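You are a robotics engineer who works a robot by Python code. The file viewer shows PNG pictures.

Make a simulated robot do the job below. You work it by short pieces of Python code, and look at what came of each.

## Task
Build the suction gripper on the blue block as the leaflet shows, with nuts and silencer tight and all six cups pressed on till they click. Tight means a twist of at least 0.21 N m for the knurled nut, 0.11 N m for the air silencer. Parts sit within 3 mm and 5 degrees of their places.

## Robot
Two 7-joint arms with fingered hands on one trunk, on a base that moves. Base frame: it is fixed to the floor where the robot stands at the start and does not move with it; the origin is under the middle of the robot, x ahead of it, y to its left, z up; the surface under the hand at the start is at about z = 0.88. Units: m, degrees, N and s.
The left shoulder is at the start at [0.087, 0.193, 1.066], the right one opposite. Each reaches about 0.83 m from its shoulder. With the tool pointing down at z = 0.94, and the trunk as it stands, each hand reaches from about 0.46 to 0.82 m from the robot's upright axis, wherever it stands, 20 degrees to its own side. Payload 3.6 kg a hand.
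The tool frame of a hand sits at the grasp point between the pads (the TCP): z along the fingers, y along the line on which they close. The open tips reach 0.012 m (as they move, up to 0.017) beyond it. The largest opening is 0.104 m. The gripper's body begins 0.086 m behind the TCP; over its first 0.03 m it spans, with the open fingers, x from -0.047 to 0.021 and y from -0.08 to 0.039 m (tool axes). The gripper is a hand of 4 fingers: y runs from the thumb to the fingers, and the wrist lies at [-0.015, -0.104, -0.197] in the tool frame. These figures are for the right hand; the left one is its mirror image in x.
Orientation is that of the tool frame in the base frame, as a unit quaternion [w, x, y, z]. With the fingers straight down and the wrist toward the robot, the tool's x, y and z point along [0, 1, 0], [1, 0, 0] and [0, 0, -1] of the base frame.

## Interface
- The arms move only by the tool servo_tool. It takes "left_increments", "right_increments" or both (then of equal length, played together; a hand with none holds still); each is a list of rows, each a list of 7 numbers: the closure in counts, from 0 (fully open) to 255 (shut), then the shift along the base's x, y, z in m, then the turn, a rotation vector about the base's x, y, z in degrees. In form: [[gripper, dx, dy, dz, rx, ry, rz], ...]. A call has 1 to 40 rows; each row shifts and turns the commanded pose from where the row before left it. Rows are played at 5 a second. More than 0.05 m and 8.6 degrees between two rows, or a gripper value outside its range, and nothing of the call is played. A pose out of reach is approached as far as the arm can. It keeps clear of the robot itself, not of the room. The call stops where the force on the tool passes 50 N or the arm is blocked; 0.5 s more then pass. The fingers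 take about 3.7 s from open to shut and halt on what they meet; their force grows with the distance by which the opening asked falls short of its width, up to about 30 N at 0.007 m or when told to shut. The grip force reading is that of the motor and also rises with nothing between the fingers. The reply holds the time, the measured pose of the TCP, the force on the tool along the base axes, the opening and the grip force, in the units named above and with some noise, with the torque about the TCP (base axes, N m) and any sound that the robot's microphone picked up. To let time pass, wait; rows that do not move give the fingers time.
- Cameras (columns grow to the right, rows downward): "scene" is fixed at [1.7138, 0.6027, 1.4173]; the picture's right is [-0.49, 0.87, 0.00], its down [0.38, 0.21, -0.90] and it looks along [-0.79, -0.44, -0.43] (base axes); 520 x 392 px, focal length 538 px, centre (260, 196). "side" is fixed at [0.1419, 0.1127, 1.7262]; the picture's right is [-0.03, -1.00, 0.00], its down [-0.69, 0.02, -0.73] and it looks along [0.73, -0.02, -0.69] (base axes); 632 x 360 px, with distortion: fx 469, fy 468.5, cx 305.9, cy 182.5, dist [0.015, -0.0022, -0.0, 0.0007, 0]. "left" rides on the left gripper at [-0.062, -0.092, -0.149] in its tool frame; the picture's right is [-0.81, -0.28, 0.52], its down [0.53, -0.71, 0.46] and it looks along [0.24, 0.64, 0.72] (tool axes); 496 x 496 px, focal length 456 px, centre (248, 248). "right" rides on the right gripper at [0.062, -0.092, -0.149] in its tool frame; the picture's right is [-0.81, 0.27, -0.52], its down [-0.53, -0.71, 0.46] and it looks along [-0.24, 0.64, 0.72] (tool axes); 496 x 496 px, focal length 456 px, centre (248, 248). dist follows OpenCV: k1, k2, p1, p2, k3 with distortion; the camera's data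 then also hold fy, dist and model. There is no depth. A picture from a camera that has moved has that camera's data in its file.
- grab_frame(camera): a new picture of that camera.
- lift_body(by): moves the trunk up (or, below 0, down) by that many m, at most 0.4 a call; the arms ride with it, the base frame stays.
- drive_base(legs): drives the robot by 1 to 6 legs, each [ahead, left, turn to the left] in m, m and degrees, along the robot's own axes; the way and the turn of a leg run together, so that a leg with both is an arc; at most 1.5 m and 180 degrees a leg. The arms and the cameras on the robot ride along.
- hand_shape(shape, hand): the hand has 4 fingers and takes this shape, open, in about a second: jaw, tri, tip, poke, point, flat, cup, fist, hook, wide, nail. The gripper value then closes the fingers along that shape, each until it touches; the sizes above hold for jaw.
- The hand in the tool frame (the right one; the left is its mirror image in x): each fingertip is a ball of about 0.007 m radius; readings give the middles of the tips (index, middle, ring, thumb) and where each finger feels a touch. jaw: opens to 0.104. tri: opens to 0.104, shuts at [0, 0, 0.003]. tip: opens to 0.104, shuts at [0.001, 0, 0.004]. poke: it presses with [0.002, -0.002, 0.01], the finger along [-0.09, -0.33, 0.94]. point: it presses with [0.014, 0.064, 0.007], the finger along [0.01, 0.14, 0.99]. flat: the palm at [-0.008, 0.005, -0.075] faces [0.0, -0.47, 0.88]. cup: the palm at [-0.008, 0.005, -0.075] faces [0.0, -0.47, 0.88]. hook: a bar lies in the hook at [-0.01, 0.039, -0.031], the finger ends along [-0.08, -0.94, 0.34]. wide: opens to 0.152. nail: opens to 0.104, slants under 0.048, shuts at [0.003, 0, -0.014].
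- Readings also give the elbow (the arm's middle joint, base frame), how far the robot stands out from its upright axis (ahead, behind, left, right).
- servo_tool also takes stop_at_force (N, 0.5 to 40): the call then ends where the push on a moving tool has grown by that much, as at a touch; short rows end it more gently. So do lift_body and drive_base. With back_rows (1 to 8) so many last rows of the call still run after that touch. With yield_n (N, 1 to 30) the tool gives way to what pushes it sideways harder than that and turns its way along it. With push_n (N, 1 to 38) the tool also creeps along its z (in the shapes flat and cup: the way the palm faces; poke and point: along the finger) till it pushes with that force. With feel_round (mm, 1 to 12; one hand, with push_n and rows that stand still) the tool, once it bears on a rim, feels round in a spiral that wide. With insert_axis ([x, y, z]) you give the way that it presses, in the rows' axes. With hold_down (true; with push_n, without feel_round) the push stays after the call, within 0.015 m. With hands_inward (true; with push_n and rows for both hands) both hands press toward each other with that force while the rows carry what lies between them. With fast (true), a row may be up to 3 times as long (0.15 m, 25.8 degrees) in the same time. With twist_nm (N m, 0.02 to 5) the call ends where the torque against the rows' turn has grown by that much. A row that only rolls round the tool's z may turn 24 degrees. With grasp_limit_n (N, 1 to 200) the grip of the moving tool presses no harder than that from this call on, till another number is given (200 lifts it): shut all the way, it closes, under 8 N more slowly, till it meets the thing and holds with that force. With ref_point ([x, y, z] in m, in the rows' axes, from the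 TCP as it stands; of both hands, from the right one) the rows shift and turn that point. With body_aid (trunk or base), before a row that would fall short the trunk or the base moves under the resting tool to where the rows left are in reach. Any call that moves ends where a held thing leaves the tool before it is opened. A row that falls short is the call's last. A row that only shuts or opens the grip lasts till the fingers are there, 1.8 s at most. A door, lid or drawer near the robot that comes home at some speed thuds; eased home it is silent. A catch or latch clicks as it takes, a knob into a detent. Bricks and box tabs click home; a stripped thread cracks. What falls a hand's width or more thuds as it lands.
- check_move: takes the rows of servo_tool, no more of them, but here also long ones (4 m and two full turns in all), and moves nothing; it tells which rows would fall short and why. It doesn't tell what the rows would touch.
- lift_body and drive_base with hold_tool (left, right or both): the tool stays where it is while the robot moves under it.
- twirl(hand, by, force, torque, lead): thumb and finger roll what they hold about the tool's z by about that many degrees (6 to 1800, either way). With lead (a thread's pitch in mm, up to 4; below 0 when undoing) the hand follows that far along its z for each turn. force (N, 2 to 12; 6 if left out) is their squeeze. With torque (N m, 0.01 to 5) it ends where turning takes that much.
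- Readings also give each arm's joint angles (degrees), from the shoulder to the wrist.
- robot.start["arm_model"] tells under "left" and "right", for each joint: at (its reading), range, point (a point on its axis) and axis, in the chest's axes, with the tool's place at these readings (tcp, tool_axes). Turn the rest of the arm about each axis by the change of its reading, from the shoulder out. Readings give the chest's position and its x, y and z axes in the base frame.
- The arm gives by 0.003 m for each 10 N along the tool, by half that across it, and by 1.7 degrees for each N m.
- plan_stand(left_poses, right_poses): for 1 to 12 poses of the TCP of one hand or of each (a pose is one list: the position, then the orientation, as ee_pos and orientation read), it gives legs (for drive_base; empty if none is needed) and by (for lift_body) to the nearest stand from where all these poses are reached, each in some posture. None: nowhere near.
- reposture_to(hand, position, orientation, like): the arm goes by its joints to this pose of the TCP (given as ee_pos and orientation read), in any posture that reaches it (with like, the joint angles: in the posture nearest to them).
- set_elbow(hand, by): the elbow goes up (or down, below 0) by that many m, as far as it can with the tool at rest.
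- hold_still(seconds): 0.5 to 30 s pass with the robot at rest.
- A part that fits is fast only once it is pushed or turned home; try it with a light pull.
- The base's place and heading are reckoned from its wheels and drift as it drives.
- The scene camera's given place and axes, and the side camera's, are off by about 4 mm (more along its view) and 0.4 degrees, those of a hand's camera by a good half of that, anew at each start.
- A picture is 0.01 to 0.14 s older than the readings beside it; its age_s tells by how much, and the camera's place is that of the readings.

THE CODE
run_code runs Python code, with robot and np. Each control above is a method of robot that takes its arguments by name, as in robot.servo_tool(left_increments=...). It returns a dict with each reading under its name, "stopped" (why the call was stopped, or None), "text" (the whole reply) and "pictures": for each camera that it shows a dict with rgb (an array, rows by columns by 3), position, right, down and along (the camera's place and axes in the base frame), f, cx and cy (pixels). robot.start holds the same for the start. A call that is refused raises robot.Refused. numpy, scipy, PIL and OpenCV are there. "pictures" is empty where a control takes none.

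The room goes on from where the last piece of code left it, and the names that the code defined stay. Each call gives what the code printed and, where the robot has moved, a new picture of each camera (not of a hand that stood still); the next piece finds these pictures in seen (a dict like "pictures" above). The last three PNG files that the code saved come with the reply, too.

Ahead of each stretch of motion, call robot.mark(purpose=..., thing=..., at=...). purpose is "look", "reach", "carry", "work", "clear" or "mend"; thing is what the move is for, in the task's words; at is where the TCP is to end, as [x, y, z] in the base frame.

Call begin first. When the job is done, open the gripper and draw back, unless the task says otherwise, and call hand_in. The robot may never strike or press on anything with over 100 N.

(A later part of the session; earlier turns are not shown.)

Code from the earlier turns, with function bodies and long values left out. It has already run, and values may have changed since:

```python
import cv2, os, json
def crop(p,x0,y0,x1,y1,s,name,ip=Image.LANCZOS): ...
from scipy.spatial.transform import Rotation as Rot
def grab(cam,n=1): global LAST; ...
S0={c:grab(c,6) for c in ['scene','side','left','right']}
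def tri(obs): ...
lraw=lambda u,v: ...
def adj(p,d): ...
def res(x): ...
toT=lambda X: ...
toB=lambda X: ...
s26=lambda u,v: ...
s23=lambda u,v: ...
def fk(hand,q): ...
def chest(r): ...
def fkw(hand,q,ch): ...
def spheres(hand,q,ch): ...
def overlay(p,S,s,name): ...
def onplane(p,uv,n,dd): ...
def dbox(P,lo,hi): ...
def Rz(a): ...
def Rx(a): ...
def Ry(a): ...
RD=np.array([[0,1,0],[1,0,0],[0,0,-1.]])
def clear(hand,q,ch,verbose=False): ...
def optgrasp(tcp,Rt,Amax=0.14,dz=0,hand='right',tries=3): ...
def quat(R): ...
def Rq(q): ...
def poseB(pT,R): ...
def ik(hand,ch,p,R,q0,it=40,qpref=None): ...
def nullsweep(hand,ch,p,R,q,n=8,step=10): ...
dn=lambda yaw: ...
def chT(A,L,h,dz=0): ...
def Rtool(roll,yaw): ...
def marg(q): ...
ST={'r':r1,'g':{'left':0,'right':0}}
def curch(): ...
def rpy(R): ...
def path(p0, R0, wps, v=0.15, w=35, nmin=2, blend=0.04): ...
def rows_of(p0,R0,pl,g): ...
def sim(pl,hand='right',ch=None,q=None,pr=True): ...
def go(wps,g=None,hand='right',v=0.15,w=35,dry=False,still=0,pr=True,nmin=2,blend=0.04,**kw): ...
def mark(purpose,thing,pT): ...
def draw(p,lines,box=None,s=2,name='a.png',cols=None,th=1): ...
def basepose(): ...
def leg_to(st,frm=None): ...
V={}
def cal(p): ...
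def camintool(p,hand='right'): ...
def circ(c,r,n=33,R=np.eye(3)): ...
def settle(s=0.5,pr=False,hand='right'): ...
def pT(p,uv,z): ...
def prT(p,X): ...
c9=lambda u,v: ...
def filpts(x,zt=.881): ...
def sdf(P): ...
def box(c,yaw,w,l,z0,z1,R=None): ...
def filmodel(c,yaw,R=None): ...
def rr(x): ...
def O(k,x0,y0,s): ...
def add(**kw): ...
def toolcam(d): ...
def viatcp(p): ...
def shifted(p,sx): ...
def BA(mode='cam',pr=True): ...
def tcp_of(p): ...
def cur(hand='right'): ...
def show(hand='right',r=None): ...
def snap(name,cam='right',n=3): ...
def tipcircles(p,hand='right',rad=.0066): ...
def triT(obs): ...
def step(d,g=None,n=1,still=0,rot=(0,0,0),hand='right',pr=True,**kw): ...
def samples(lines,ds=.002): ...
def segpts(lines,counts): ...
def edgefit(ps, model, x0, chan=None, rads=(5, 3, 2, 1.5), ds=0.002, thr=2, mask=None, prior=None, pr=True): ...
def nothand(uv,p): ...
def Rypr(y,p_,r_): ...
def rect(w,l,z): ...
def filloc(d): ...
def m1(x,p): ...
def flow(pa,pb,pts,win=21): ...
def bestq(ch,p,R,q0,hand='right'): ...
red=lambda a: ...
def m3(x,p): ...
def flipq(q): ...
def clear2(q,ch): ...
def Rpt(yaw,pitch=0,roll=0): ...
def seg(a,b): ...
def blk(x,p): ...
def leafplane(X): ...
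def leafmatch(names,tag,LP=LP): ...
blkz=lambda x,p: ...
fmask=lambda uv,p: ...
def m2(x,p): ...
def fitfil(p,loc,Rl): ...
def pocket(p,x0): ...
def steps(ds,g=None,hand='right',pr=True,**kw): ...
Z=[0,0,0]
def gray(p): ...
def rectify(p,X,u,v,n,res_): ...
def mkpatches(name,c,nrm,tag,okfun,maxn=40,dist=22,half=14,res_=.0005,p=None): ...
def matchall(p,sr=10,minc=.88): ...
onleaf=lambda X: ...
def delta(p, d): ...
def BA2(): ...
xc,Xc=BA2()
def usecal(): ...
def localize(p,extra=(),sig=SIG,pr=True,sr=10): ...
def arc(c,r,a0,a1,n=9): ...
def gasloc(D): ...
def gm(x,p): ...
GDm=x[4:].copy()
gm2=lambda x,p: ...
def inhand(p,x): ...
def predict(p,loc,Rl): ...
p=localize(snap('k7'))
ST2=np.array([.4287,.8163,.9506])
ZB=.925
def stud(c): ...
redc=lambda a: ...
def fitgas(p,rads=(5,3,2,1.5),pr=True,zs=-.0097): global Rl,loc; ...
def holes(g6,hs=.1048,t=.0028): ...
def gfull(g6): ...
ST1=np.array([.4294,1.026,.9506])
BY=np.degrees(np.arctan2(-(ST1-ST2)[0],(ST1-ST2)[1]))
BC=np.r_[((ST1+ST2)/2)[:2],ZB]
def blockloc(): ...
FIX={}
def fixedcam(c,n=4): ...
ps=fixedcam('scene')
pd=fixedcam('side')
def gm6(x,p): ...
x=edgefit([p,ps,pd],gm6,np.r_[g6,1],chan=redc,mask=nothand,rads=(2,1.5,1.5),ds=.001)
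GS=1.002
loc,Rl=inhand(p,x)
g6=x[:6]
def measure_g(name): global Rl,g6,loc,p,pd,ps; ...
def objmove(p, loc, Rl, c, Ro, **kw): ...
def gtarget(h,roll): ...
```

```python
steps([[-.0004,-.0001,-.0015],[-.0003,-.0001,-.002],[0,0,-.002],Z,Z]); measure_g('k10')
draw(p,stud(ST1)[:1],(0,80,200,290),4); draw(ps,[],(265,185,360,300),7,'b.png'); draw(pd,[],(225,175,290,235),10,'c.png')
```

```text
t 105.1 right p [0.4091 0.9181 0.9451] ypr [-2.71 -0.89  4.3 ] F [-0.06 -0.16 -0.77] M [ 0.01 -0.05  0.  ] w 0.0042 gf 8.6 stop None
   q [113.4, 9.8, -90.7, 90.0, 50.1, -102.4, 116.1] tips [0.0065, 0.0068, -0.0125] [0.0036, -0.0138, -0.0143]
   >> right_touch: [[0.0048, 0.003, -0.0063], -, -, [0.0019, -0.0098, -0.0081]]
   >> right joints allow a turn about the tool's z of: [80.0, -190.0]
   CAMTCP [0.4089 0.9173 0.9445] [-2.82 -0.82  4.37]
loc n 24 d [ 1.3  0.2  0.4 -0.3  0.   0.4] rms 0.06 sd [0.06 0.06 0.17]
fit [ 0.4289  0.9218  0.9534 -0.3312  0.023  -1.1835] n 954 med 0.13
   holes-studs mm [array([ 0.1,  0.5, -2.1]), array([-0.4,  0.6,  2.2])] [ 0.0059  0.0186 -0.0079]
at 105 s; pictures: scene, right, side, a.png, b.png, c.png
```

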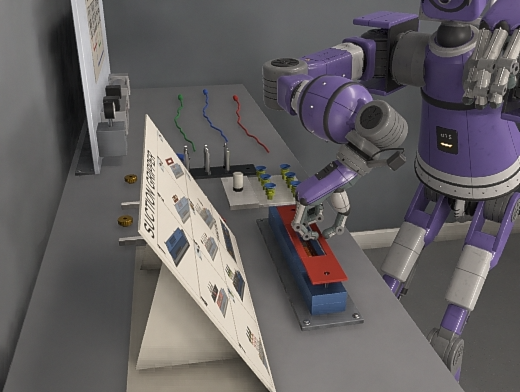

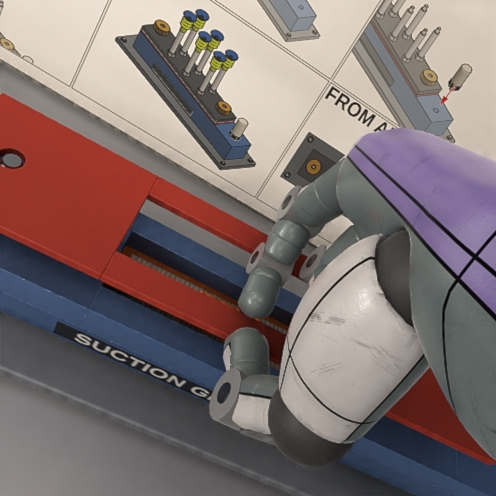

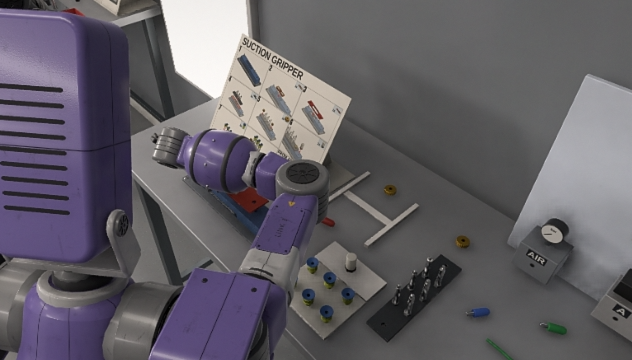

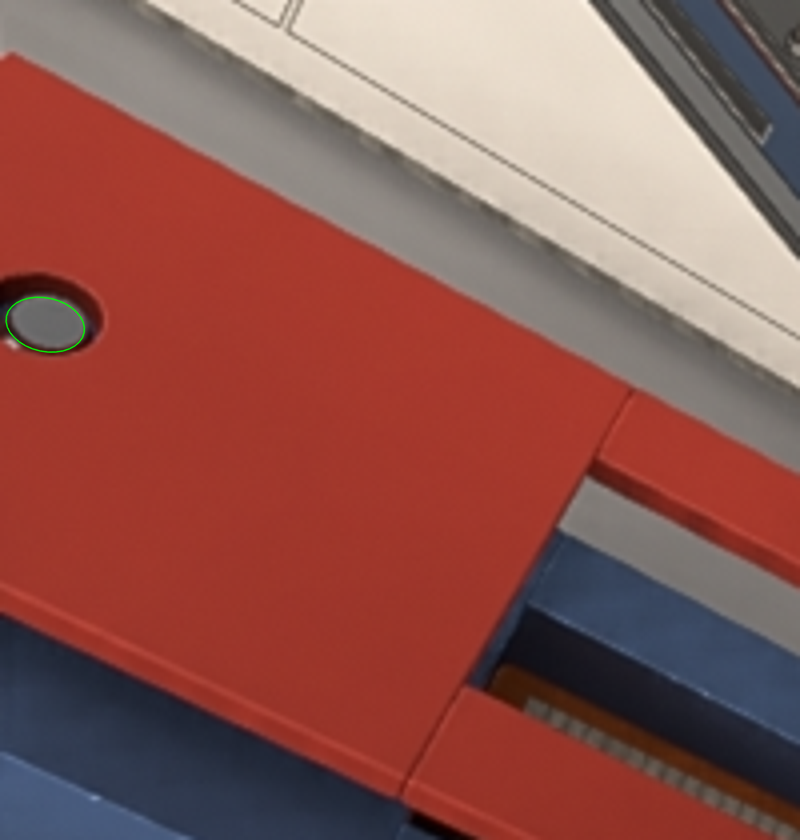

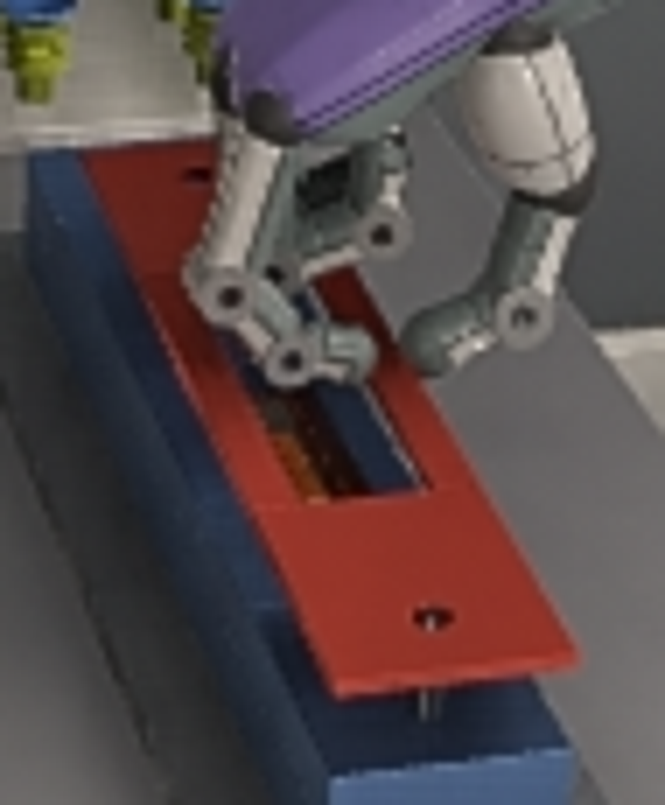

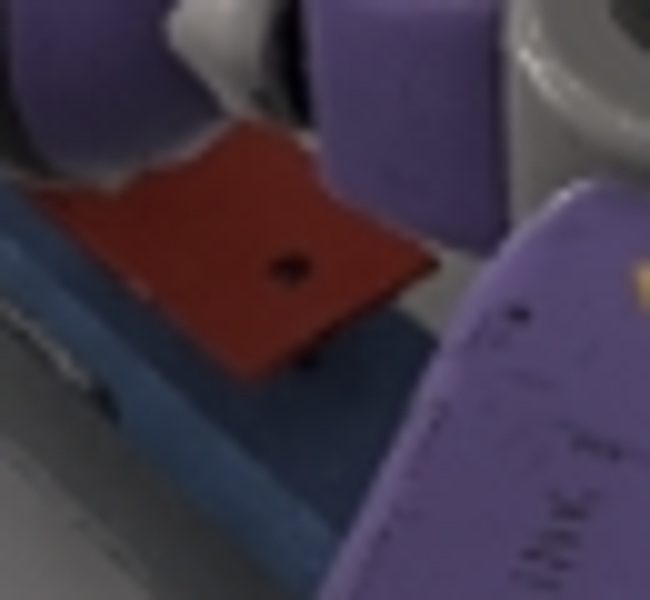

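```python
steps([[.0002,-.0004,-.002],[0,0,-.0025],[0,0,-.0025],Z,Z]); measure_g('k11')
ok=holes(g6)[1][2]<ST2[2]-.002
if ok:
    steps([[0,0,-.003,.15,0,0]]*7+[[0,0,-.002]],stop_at_force=2); measure_g('k12')
draw(ps,[],(265,185,360,300),7,'b.png'); draw(pd,[],(225,175,290,235),10,'c.png')
```

```text
t 106.2 right p [0.4099 0.9173 0.9365] ypr [-2.82 -0.88  4.3 ] F [-0.55 -0.05 -0.83] M [0.02 0.04 0.02] w 0.0042 gf 9.3 stop None
   q [112.6, 9.8, -91.2, 89.9, 49.3, -101.9, 116.4] tips [0.0065, 0.0068, -0.0125] [0.0036, -0.0138, -0.0143]
   >> right_touch: [[0.0047, 0.0032, -0.0062], -, -, [0.0019, -0.009, -0.0076]]
   >> right joints allow a turn about the tool's z of: [80.0, -190.0]
   CAMTCP [0.4084 0.9165 0.9359] [-2.77 -0.86  4.37]
loc n 21 d [ 1.6  0.5  0.5 -0.2  0.2 -0.5] rms 0.09 sd [0.07 0.06 0.17]
fit [ 0.4286  0.9213  0.9451 -0.3917  0.0293 -1.2577] n 964 med 0.13
   holes-studs mm [array([ -0.1,   0. , -10.6]), array([-0.8,  0.2, -6. ])] [ 0.0059  0.0185 -0.0079]
t 108.2 right p [0.4084 0.9179 0.9202] ypr [-2.72 -0.86  4.92] F [0.63 0.11 1.5 ] M [ 0.02  0.01 -0.01] w 0.0046 gf 8.9 stop stopped in row 7 (right hand): the force on the tool changed by as much as was asked; the commanded pose now lies on the row's line, as far along as the tool got
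   q [111.3, 9.9, -92.9, 89.9, 48.0, -100.0, 117.9] tips [0.0065, 0.0068, -0.0125] [0.0036, -0.0138, -0.0143]
   >> right_touch: [[0.0056, 0.0028, -0.007], -, -, [0.0016, -0.0088, -0.0082]]
   >> right joints allow a turn about the tool's z of: [80.0, -190.0]
   >> stopped in row 7 (right hand): the force on the tool changed by as much as was asked; the commanded pose now lies on the row's line, as far along as the tool got
   CAMTCP [0.4112 0.9161 0.9196] [-2.79 -0.91  4.98]
loc n 15 d [-1.1  1.2  0.1  0.4 -0.2 -0.6] rms 0.08 sd [0.09 0.05 0.17]
fit [ 0.4287  0.9216  0.9288 -0.423  -0.2128  0.1291] n 966 med 0.13
   holes-studs mm [array([  0.1,   0.4, -24.4]), array([ -0.8,   0.5, -24.9])] [ 0.006   0.0185 -0.0083]
at 108 s; pictures: scene, right, side, b.png, c.png
```

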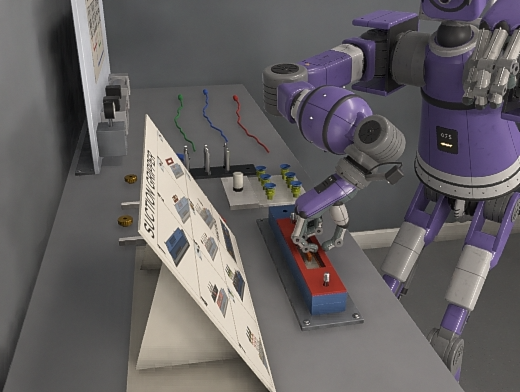

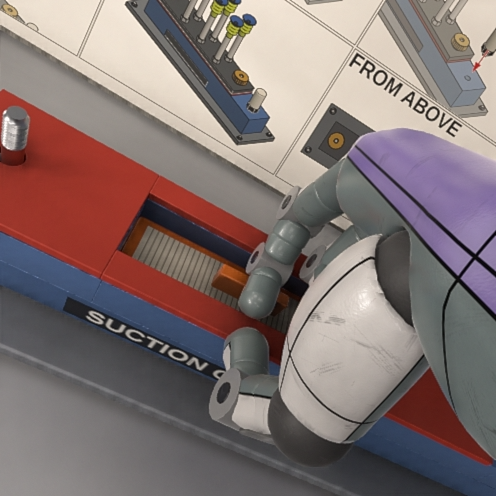

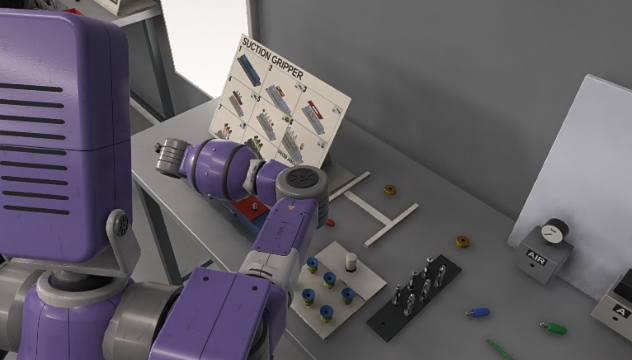

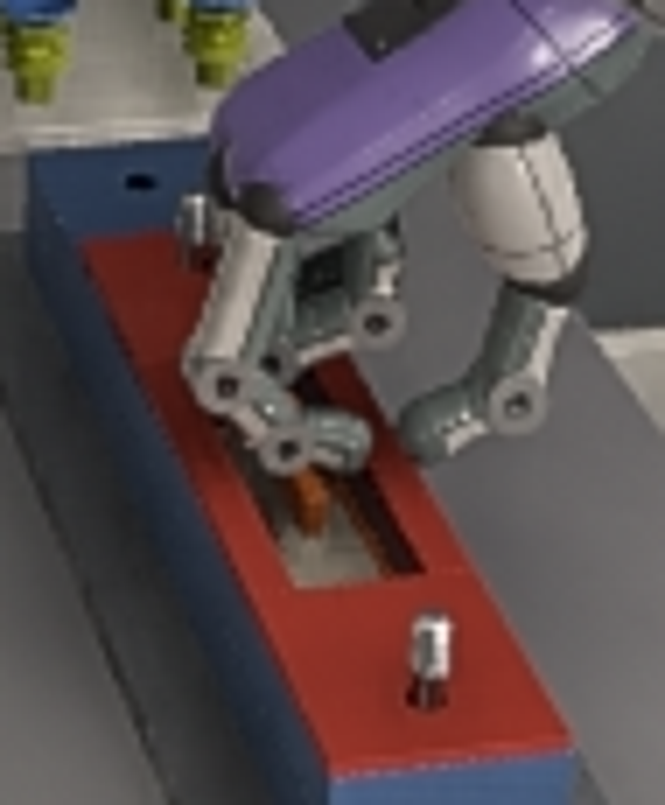

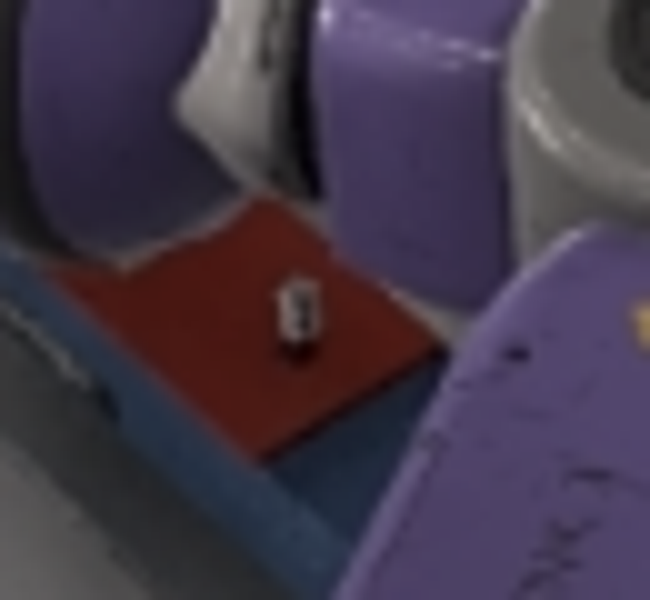

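```python
t,R=cur(); mark('clear','red gasket',t+[0,0,.06])
steps([[0,0,.0005],Z],g=212,pr=False)
go([(t+[0,0,.025],None),([.425,.89,1.0],dn(8))],v=.1,still=1,pr=False)
p=localize(snap('k13')); crop(p,0,100,496,496,2.4,'a.png')
pc_=(Xc['ph1']+Xc['ph2'])/2; d=Xc['ph2']-Xc['ph1']; py=np.degrees(np.arctan2(d[1],d[0]))+90; print(pc_,py)
def c0(k): return shifted(cal(V[k]),xc[24:27])
for a_,b_ in [((765,612),(228,425)),((806,730),(271,485)),((552,594),(51,488)),((593,722),(86,558))]:
    X,e_=tri([(c0('s0'),np.array(a_)/4),(c0('s2'),np.array(b_)/2.5)]); print(toT(X)-pc_,e_)
crop(V['s2'],0,150,230,340,6,'b.png')
```

```text
loc n 20 d [ 1.7  0.5 -0.1 -0.1 -0.2  0.4] rms 0.1 sd [0.13 0.15 0.17]
[0.5505 0.4346 0.887 ] 89.54012635393443
[0.0507 0.0163 0.0617] [array([ 1. , -1.2]), array([-0.3,  1.9])]
[ 0.0506 -0.0154  0.0618] [array([ 0.9, -1.1]), array([-0.2,  1.7])]
[-0.      0.0172  0.0616] [array([ 1. , -1.4]), array([-0.3,  2.1])]
[-0.0003 -0.0155  0.0623] [array([ 0.6, -0.9]), array([-0.2,  1.4])]
at 112 s; pictures: scene, right, side, a.png, b.png
```

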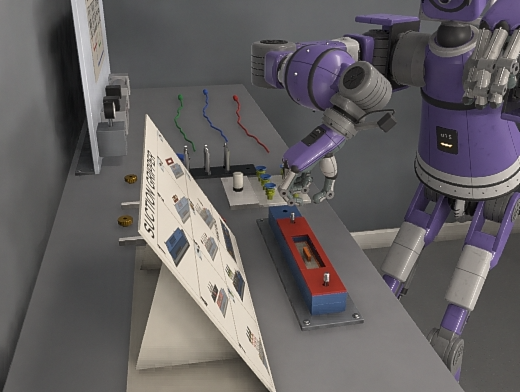

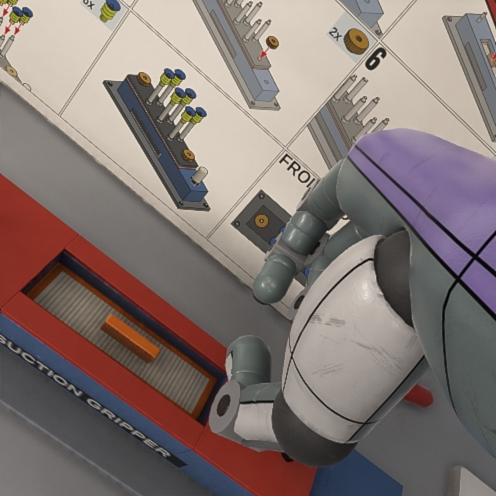

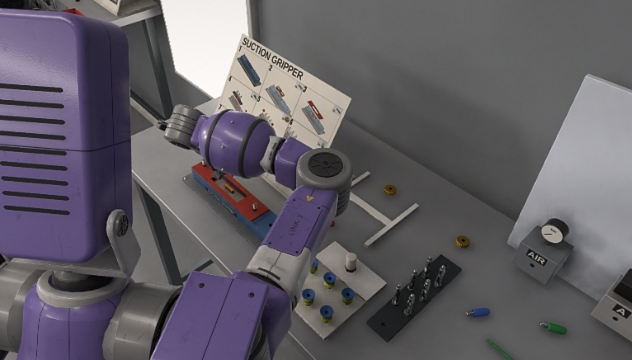

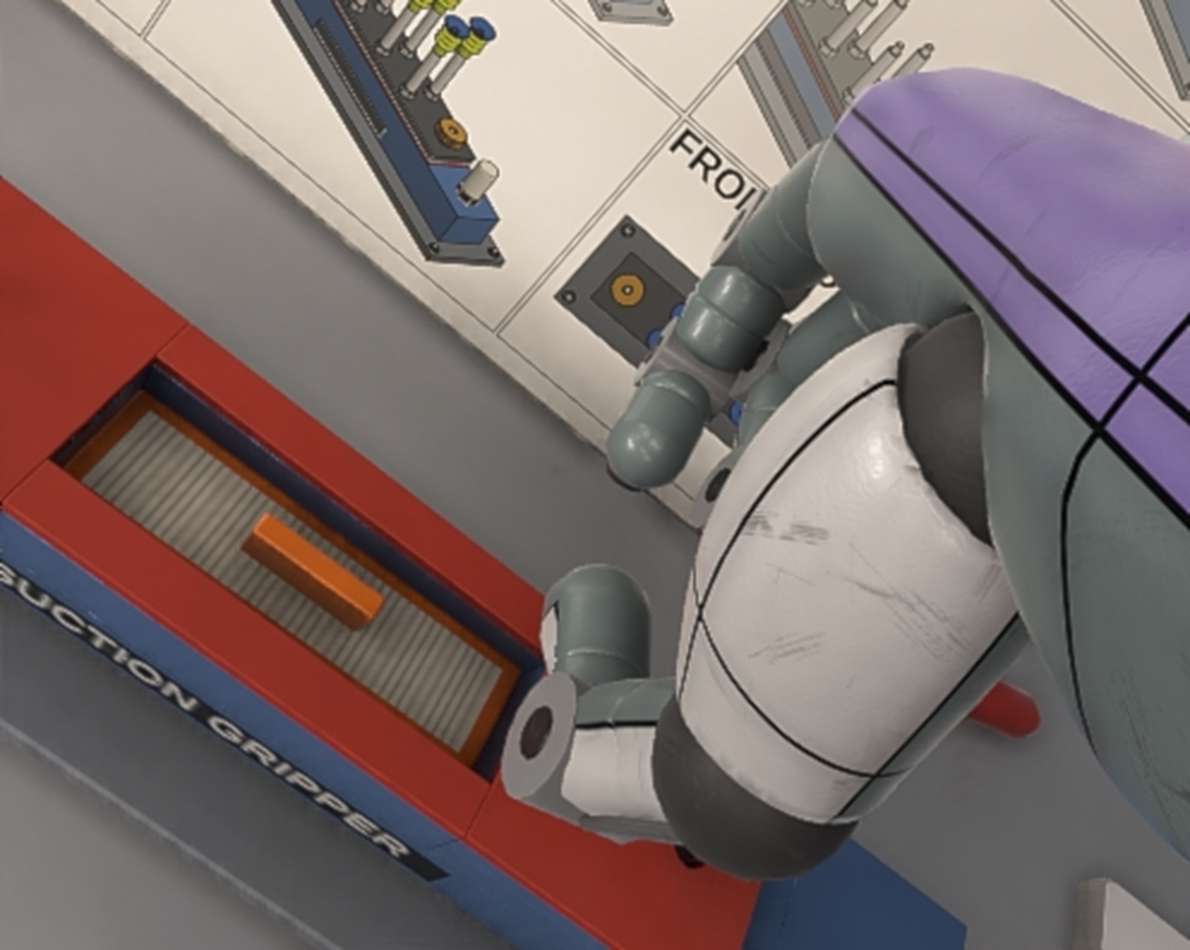

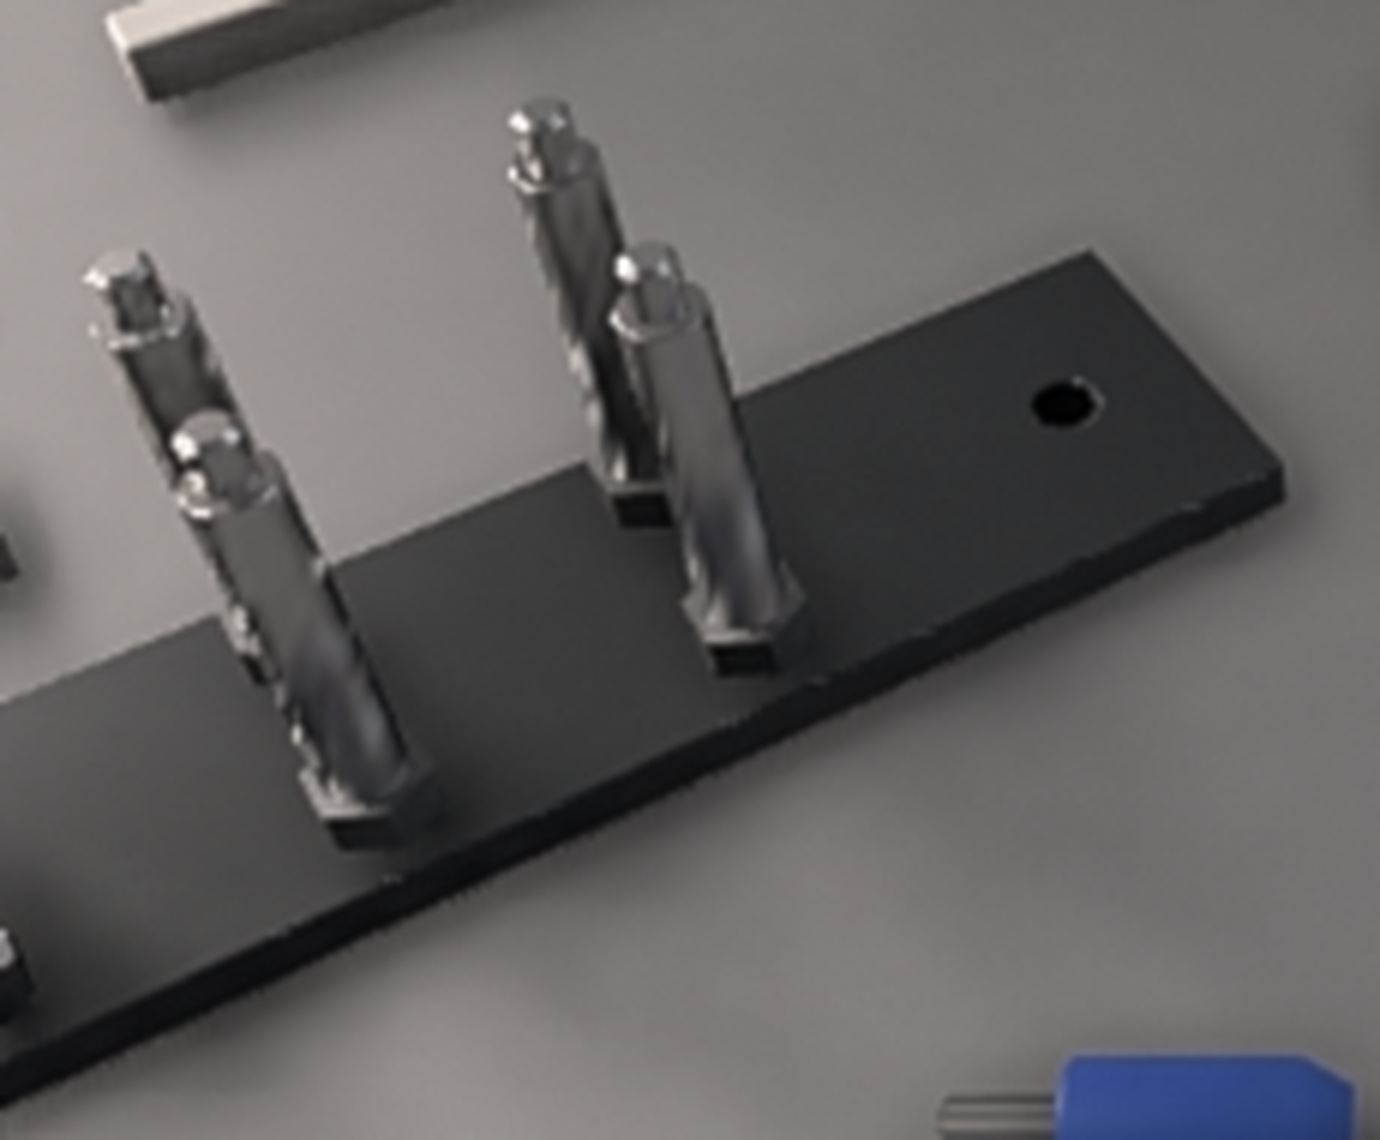

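```python
Rp=dn(py); tp=np.r_[pc_[:2],.955]
mark('reach','stem plate',np.r_[pc_[:2],.891])
ST['r']=robot.hand_shape(shape='tri',hand='right'); ST['g']['right']=0; print(ST['r']['right_fingertips'])
wp=[([.455,.76,1.01],dn(30)),([.53,.58,1.01],dn(65)),(tp+[0,0,.025],Rp),(tp,Rp)]
go(wp,dry=True)
go(wp,g=75,v=.17,w=38,still=3,grasp_limit_n=200); print(ST['r']['right_fingertips'])
p=snap('p1')
PD=dict(w=.0556,l=.2495,t=.0065)
def stemxy(): return [(sx*.016,sy*.0505) for sy in(1,0,-1) for sx in(1,-1)]
def pfull(x): return [x[:3]+l@Rypr(*x[3:6]).T for l in [rect(PD['w'],PD['l'],0),rect(PD['w'],PD['l'],-PD['t']),circ([0,.1048,0],.0048),circ([0,-.1048,0],.0048)]+[circ([a,b,.062],.003) for a,b in stemxy()]]
draw(p,pfull(np.r_[pc_,py,0,0])+tipcircles(p),(0,100,496,496),3)
```

```text
[[0.0081, 0.0582, 0.0029], [-0.0089, 0.0532, 0.004], [-0.0248, -0.0069, -0.0561], [0.0006, -0.0568, 0.0024]]
sim rows 19 worst (0.047, 'stems', 'palm', 18) err 0.0002 marg 14 q [114.  96. -90.  93. 123. -68. -65.]
every row is in reach
t 116.7 right p [0.5513 0.4353 0.9578] ypr [89.71  0.1  -0.05] F [-0.27  0.02 -0.33] M [0.03 0.02 0.  ] w 0.0748 gf 0.1 stop None
   q [110.3, 96.2, -86.3, 93.3, 123.6, -67.9, -65.3] tips [0.0086, 0.0438, 0.0046] [-0.0004, -0.0448, 0.0027]
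   >> right joints allow a turn about the tool's z of: [200.0, -130.0]
   CAMTCP [0.5516 0.4345 0.9566] [89.72  0.09 -0.16]
[[0.0086, 0.0438, 0.0046], [-0.0097, 0.0428, 0.0044], [-0.025, -0.007, -0.0559], [-0.0004, -0.0448, 0.0027]]
at 117 s; pictures: scene, right, side, a.png
```

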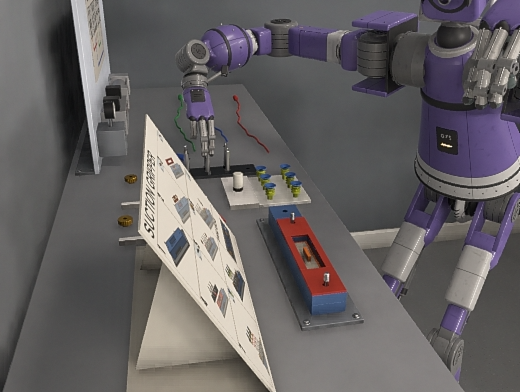

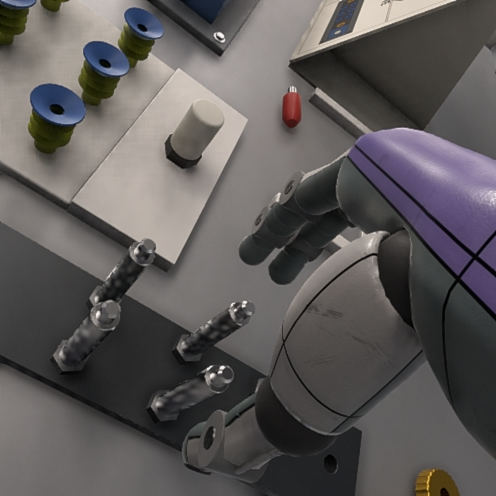

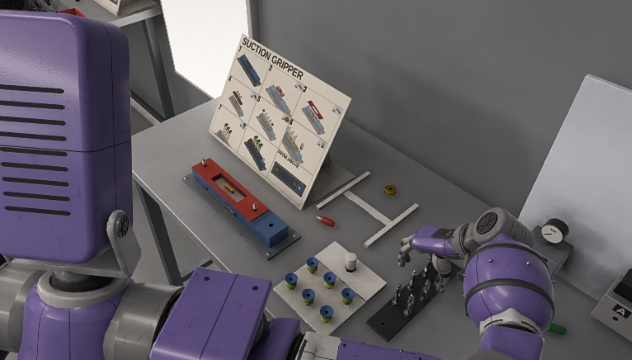

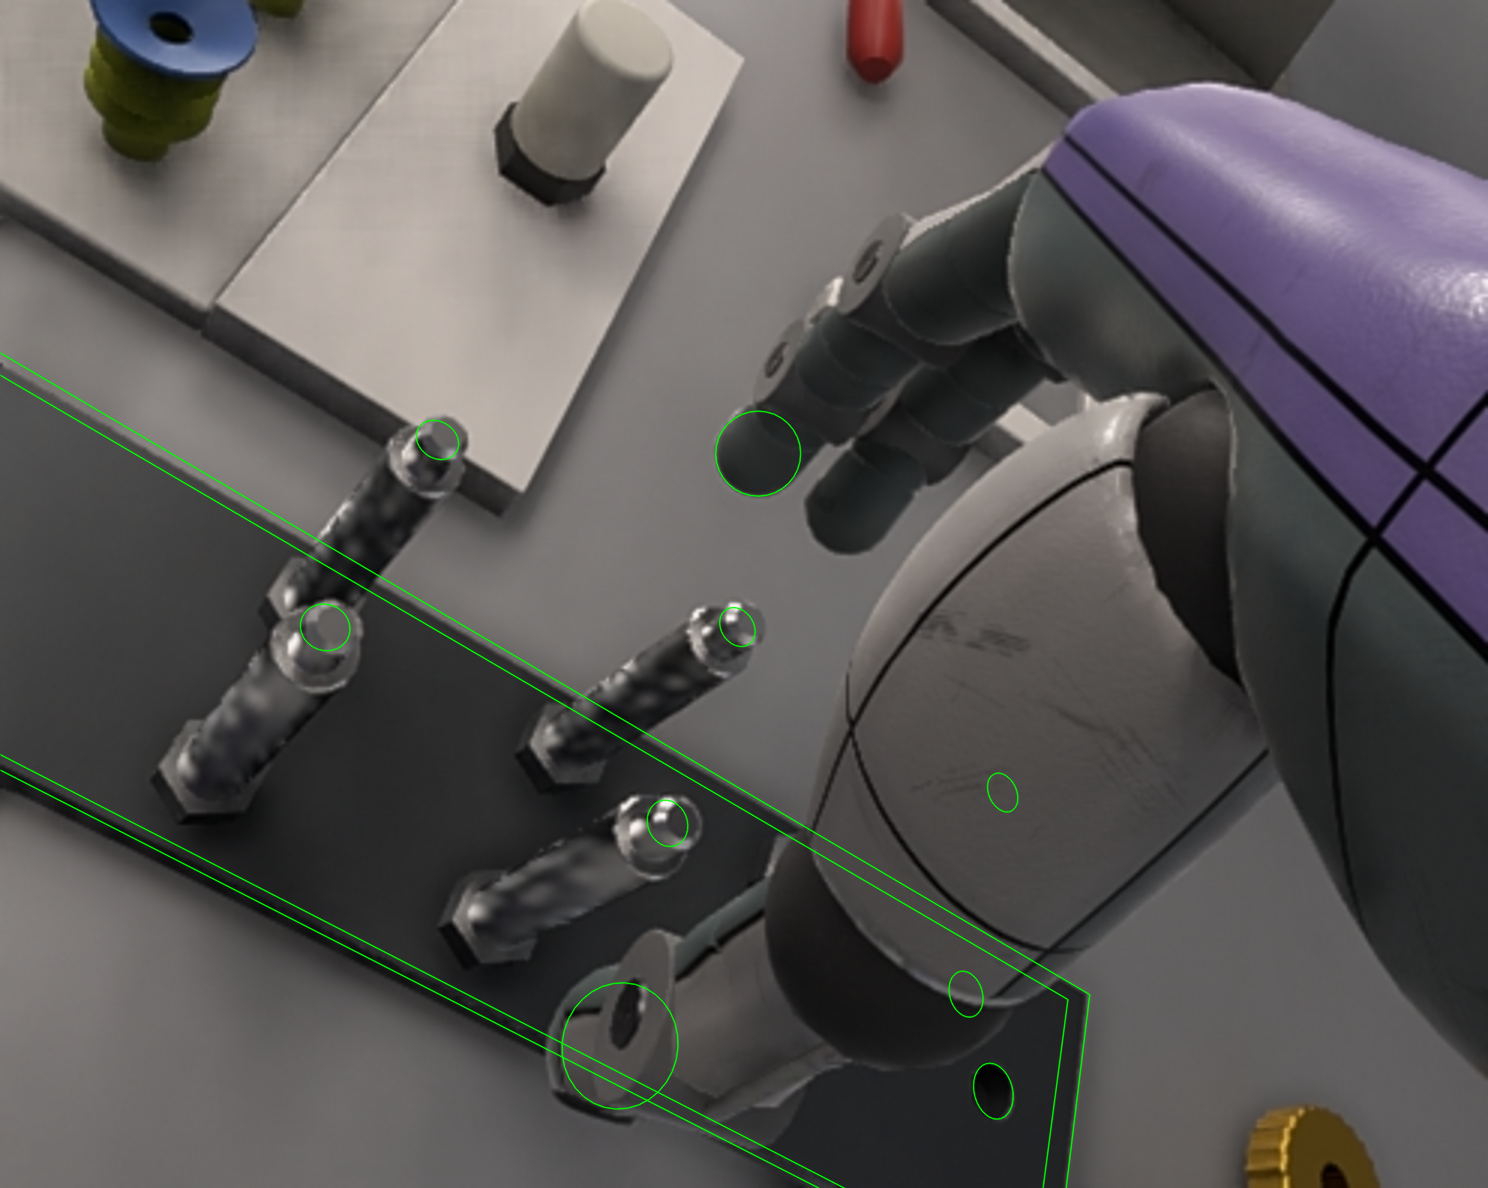

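```python
Rp=dn(90.0); tp=np.array([.5503,.4343,.889])
go([(tp+[0,0,.016],Rp)],v=.07,pr=False)
go([(tp,Rp)],v=.02,stop_at_force=2)
settle(pr=True); p=snap('p2')
draw(p,pfull(np.r_[pc_,90,0,0])+tipcircles(p),(0,50,496,496),2.6)
```

```text
t 120.1 right p [0.5459 0.4356 0.8914] ypr [90.23  0.06 -0.15] F [-0.65  0.17  0.1 ] M [0.01 0.   0.02] w 0.075 gf 0.0 stop stopped in row 7 (right hand): the force on the tool changed by as much as was asked; the commanded pose now lies on the row's line, as far along as the tool got
   q [103.9, 94.5, -92.2, 91.8, 127.4, -58.0, -73.5] tips [0.0086, 0.0438, 0.0046] [-0.0004, -0.0448, 0.0027]
   >> right_touch: [-, [-0.0129, 0.0444, 0.012], -, -]
   >> right joints allow a turn about the tool's z of: [40.0, -130.0]
   >> stopped in row 7 (right hand): the force on the tool changed by as much as was asked; the commanded pose now lies on the row's line, as far along as the tool got
   CAMTCP [0.5488 0.4348 0.8917] [90.19  0.06 -0.15]
t 120.6 right p [0.5486 0.4346 0.8907] ypr [90.23  0.06 -0.15] F [-0.13 -0.02  0.45] M [ 0.01 -0.02  0.03] w 0.0747 gf 0.1 stop None
   q [103.9, 94.4, -92.2, 91.5, 127.4, -58.2, -73.6] tips [0.0086, 0.0438, 0.0046] [-0.0004, -0.0448, 0.0027]
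   CAMTCP [0.5478 0.4343 0.8913] [90.2   0.07 -0.06]
at 121 s; pictures: scene, right, side, a.png
```

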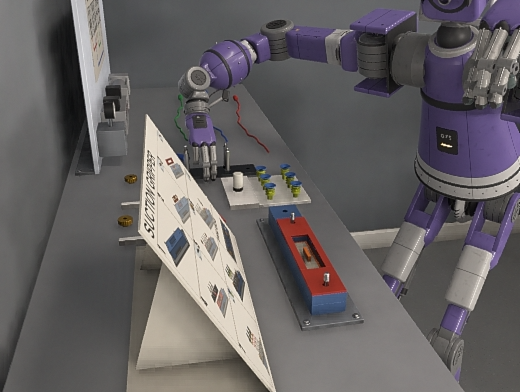

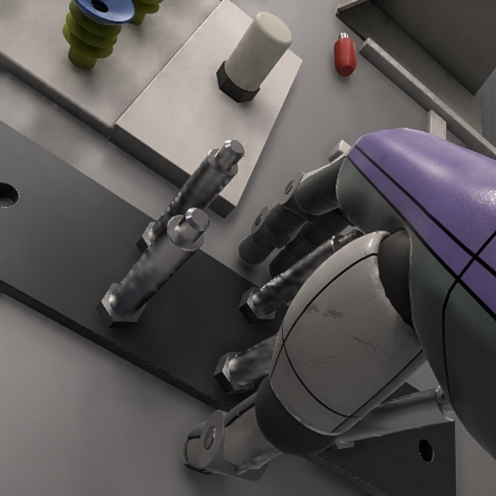

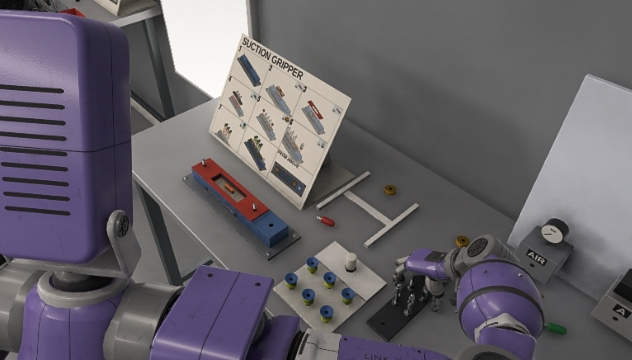

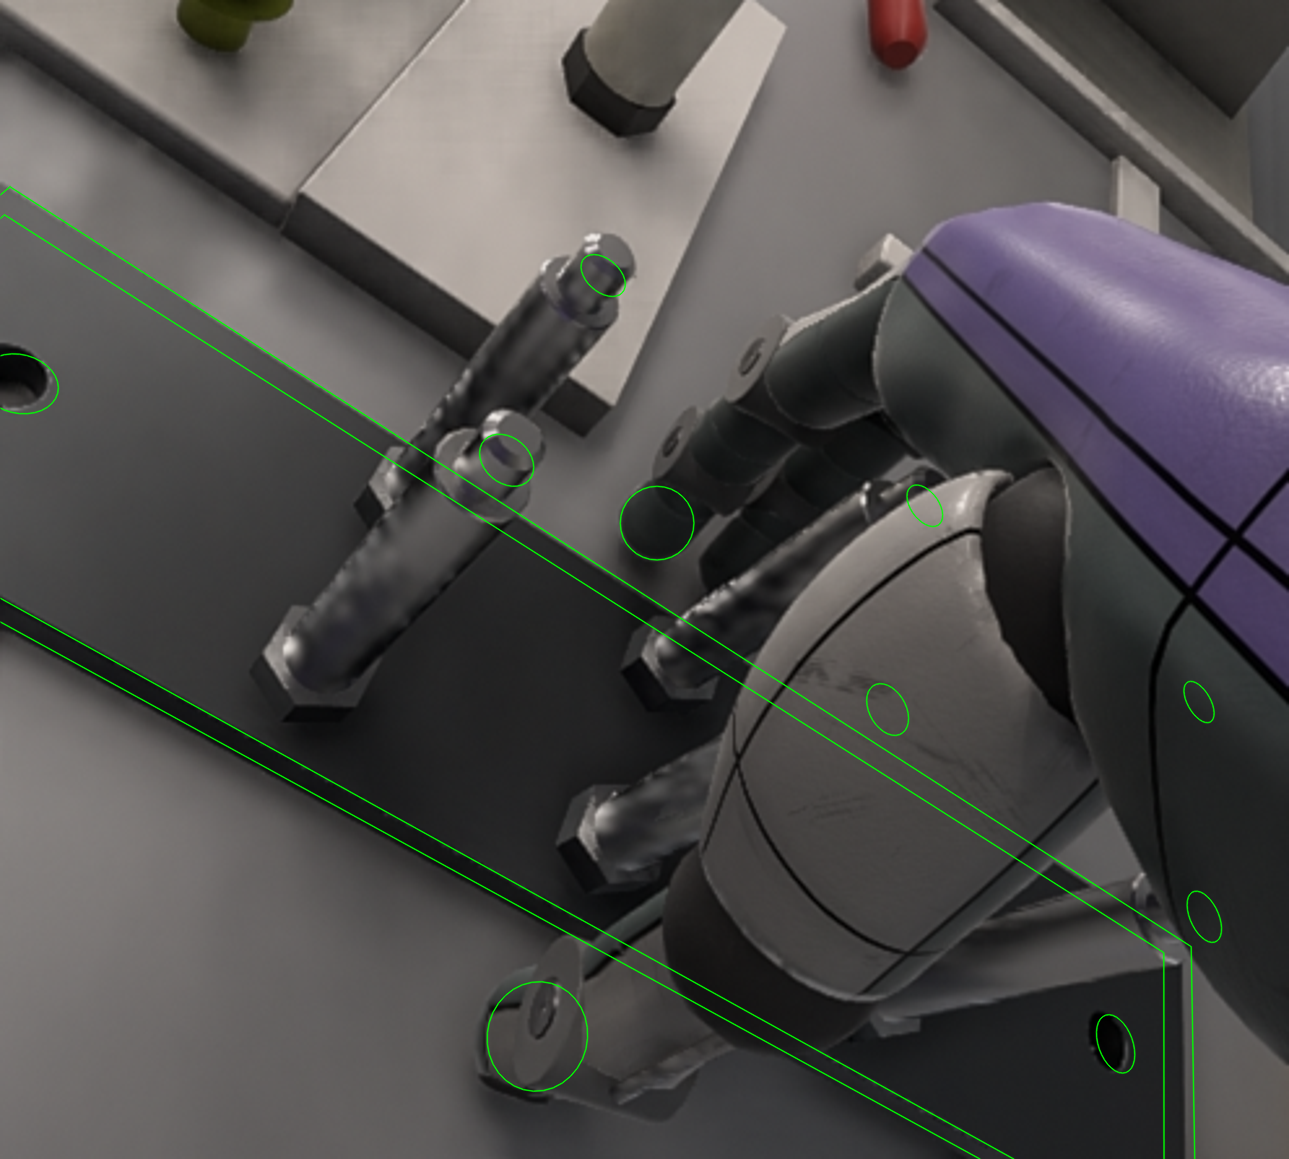

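```python
steps([Z]*6,g=255,grasp_limit_n=20,push_n=2); print(ST['r']['right_fingertips'])
settle(pr=True); p=snap('p3')
def plloc(p):
    w,l,t=PD['w'],PD['l'],PD['t']; hs=.1048; hr=PD.get('hr',.0048)
    if p['cam']=='scene': return [seg([w/2,.12,-t],[w/2,.03,-t]),seg([w/2,-.06,-t],[w/2,-.12,-t]),seg([-w/2,.12,0],[-w/2,.06,0]),seg([-w/2,l/2,-t],[w/2,l/2,-t])]
    if p['cam']=='side': return [seg([-w/2,-l/2,-t],[w/2-.005,-l/2,-t]),seg([-w/2,-l/2,-t],[-w/2,-.07,-t])]
    return [seg([w/2,l/2-.002,0],[w/2,.064,0]),seg([w/2,.027,0],[w/2,.015,0]),seg([-w/2,l/2,-t],[-w/2,.012,-t]),seg([-w/2,-.06,-t],[-w/2,-l/2+.001,-t]),seg([w/2-.01,-l/2,0],[-w/2+.001,-l/2,0]),circ([0,hs,0],hr,25),circ([0,-hs,0],hr,25)]
def pm6(x,p): return [x[:3]+l@Rypr(*x[3:6]).T for l in plloc(p)]
lg=lambda a:np.log(a.mean(2)+8)*60
def pmask(uv,p):
    if p['cam']!='right': return np.ones(len(uv),bool)
    poly=np.float32([[355,135],[496,150],[496,465],[455,425],[420,360],[335,455],[280,470],[215,485],[180,455],[190,405],[250,375],[235,250]])
    return np.array([cv2.pointPolygonTest(poly,(float(u),float(v)),False)<0 for u,v in uv])
x=edgefit(p,lambda x,p:pm6(np.r_[x,0,0],p),np.r_[pc_+[-.0015,0,0],90],chan=lg,mask=pmask,rads=(6,4,3,2,1.5),ds=.001); x6=np.r_[x,0,0]; loc,Rl=inhand(p,x6); print(loc)
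q=dict(p); q['rgb']=255*(p['rgb']/255)**.6; draw(q,pm6(x6,p)+tipcircles(p),(0,50,496,496),2.6)
```

```text
t 123.5 right p [0.5494 0.4352 0.8931] ypr [90.23  0.31 -0.14] F [-0.    0.67  3.14] M [-0.06 -0.03 -0.04] w 0.0469 gf 19.7 stop None
   q [103.9, 94.4, -92.0, 91.6, 127.2, -58.2, -73.3] tips [0.0091, 0.0315, 0.0036] [0.0002, -0.0339, 0.0032]
   >> right_touch: [[0.009, 0.0276, 0.0048], [-0.0097, 0.0277, 0.0051], -, [0.0001, -0.029, 0.0052]]
   >> right joints allow a turn about the tool's z of: [40.0, -130.0]
   CAMTCP [0.5483 0.4339 0.8925] [90.15  0.3  -0.18]
[[0.0091, 0.0315, 0.0036], [-0.0089, 0.0307, 0.0039], [-0.0258, -0.0039, -0.0656], [0.0002, -0.0339, 0.0032]]
t 124.0 right p [0.5493 0.435  0.893 ] ypr [90.23  0.31 -0.14] F [0.8  1.66 2.49] M [-0.09  0.    0.01] w 0.0469 gf 20.4 stop None
   q [103.9, 94.4, -92.0, 91.6, 127.2, -58.2, -73.3] tips [0.0091, 0.0315, 0.0036] [0.0002, -0.0339, 0.0032]
   >> right_touch: [[0.0086, 0.0264, 0.0045], [-0.0093, 0.0277, 0.0056], -, [0.0005, -0.0282, 0.0052]]
   CAMTCP [0.5483 0.4336 0.8924] [90.12  0.32 -0.16]
fit [ 0.5482  0.4323  0.888  89.9007] n 203 med 0.13
[ 0.0001 -0.0013  0.0043]
at 124 s; pictures: scene, right, side, a.png
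```

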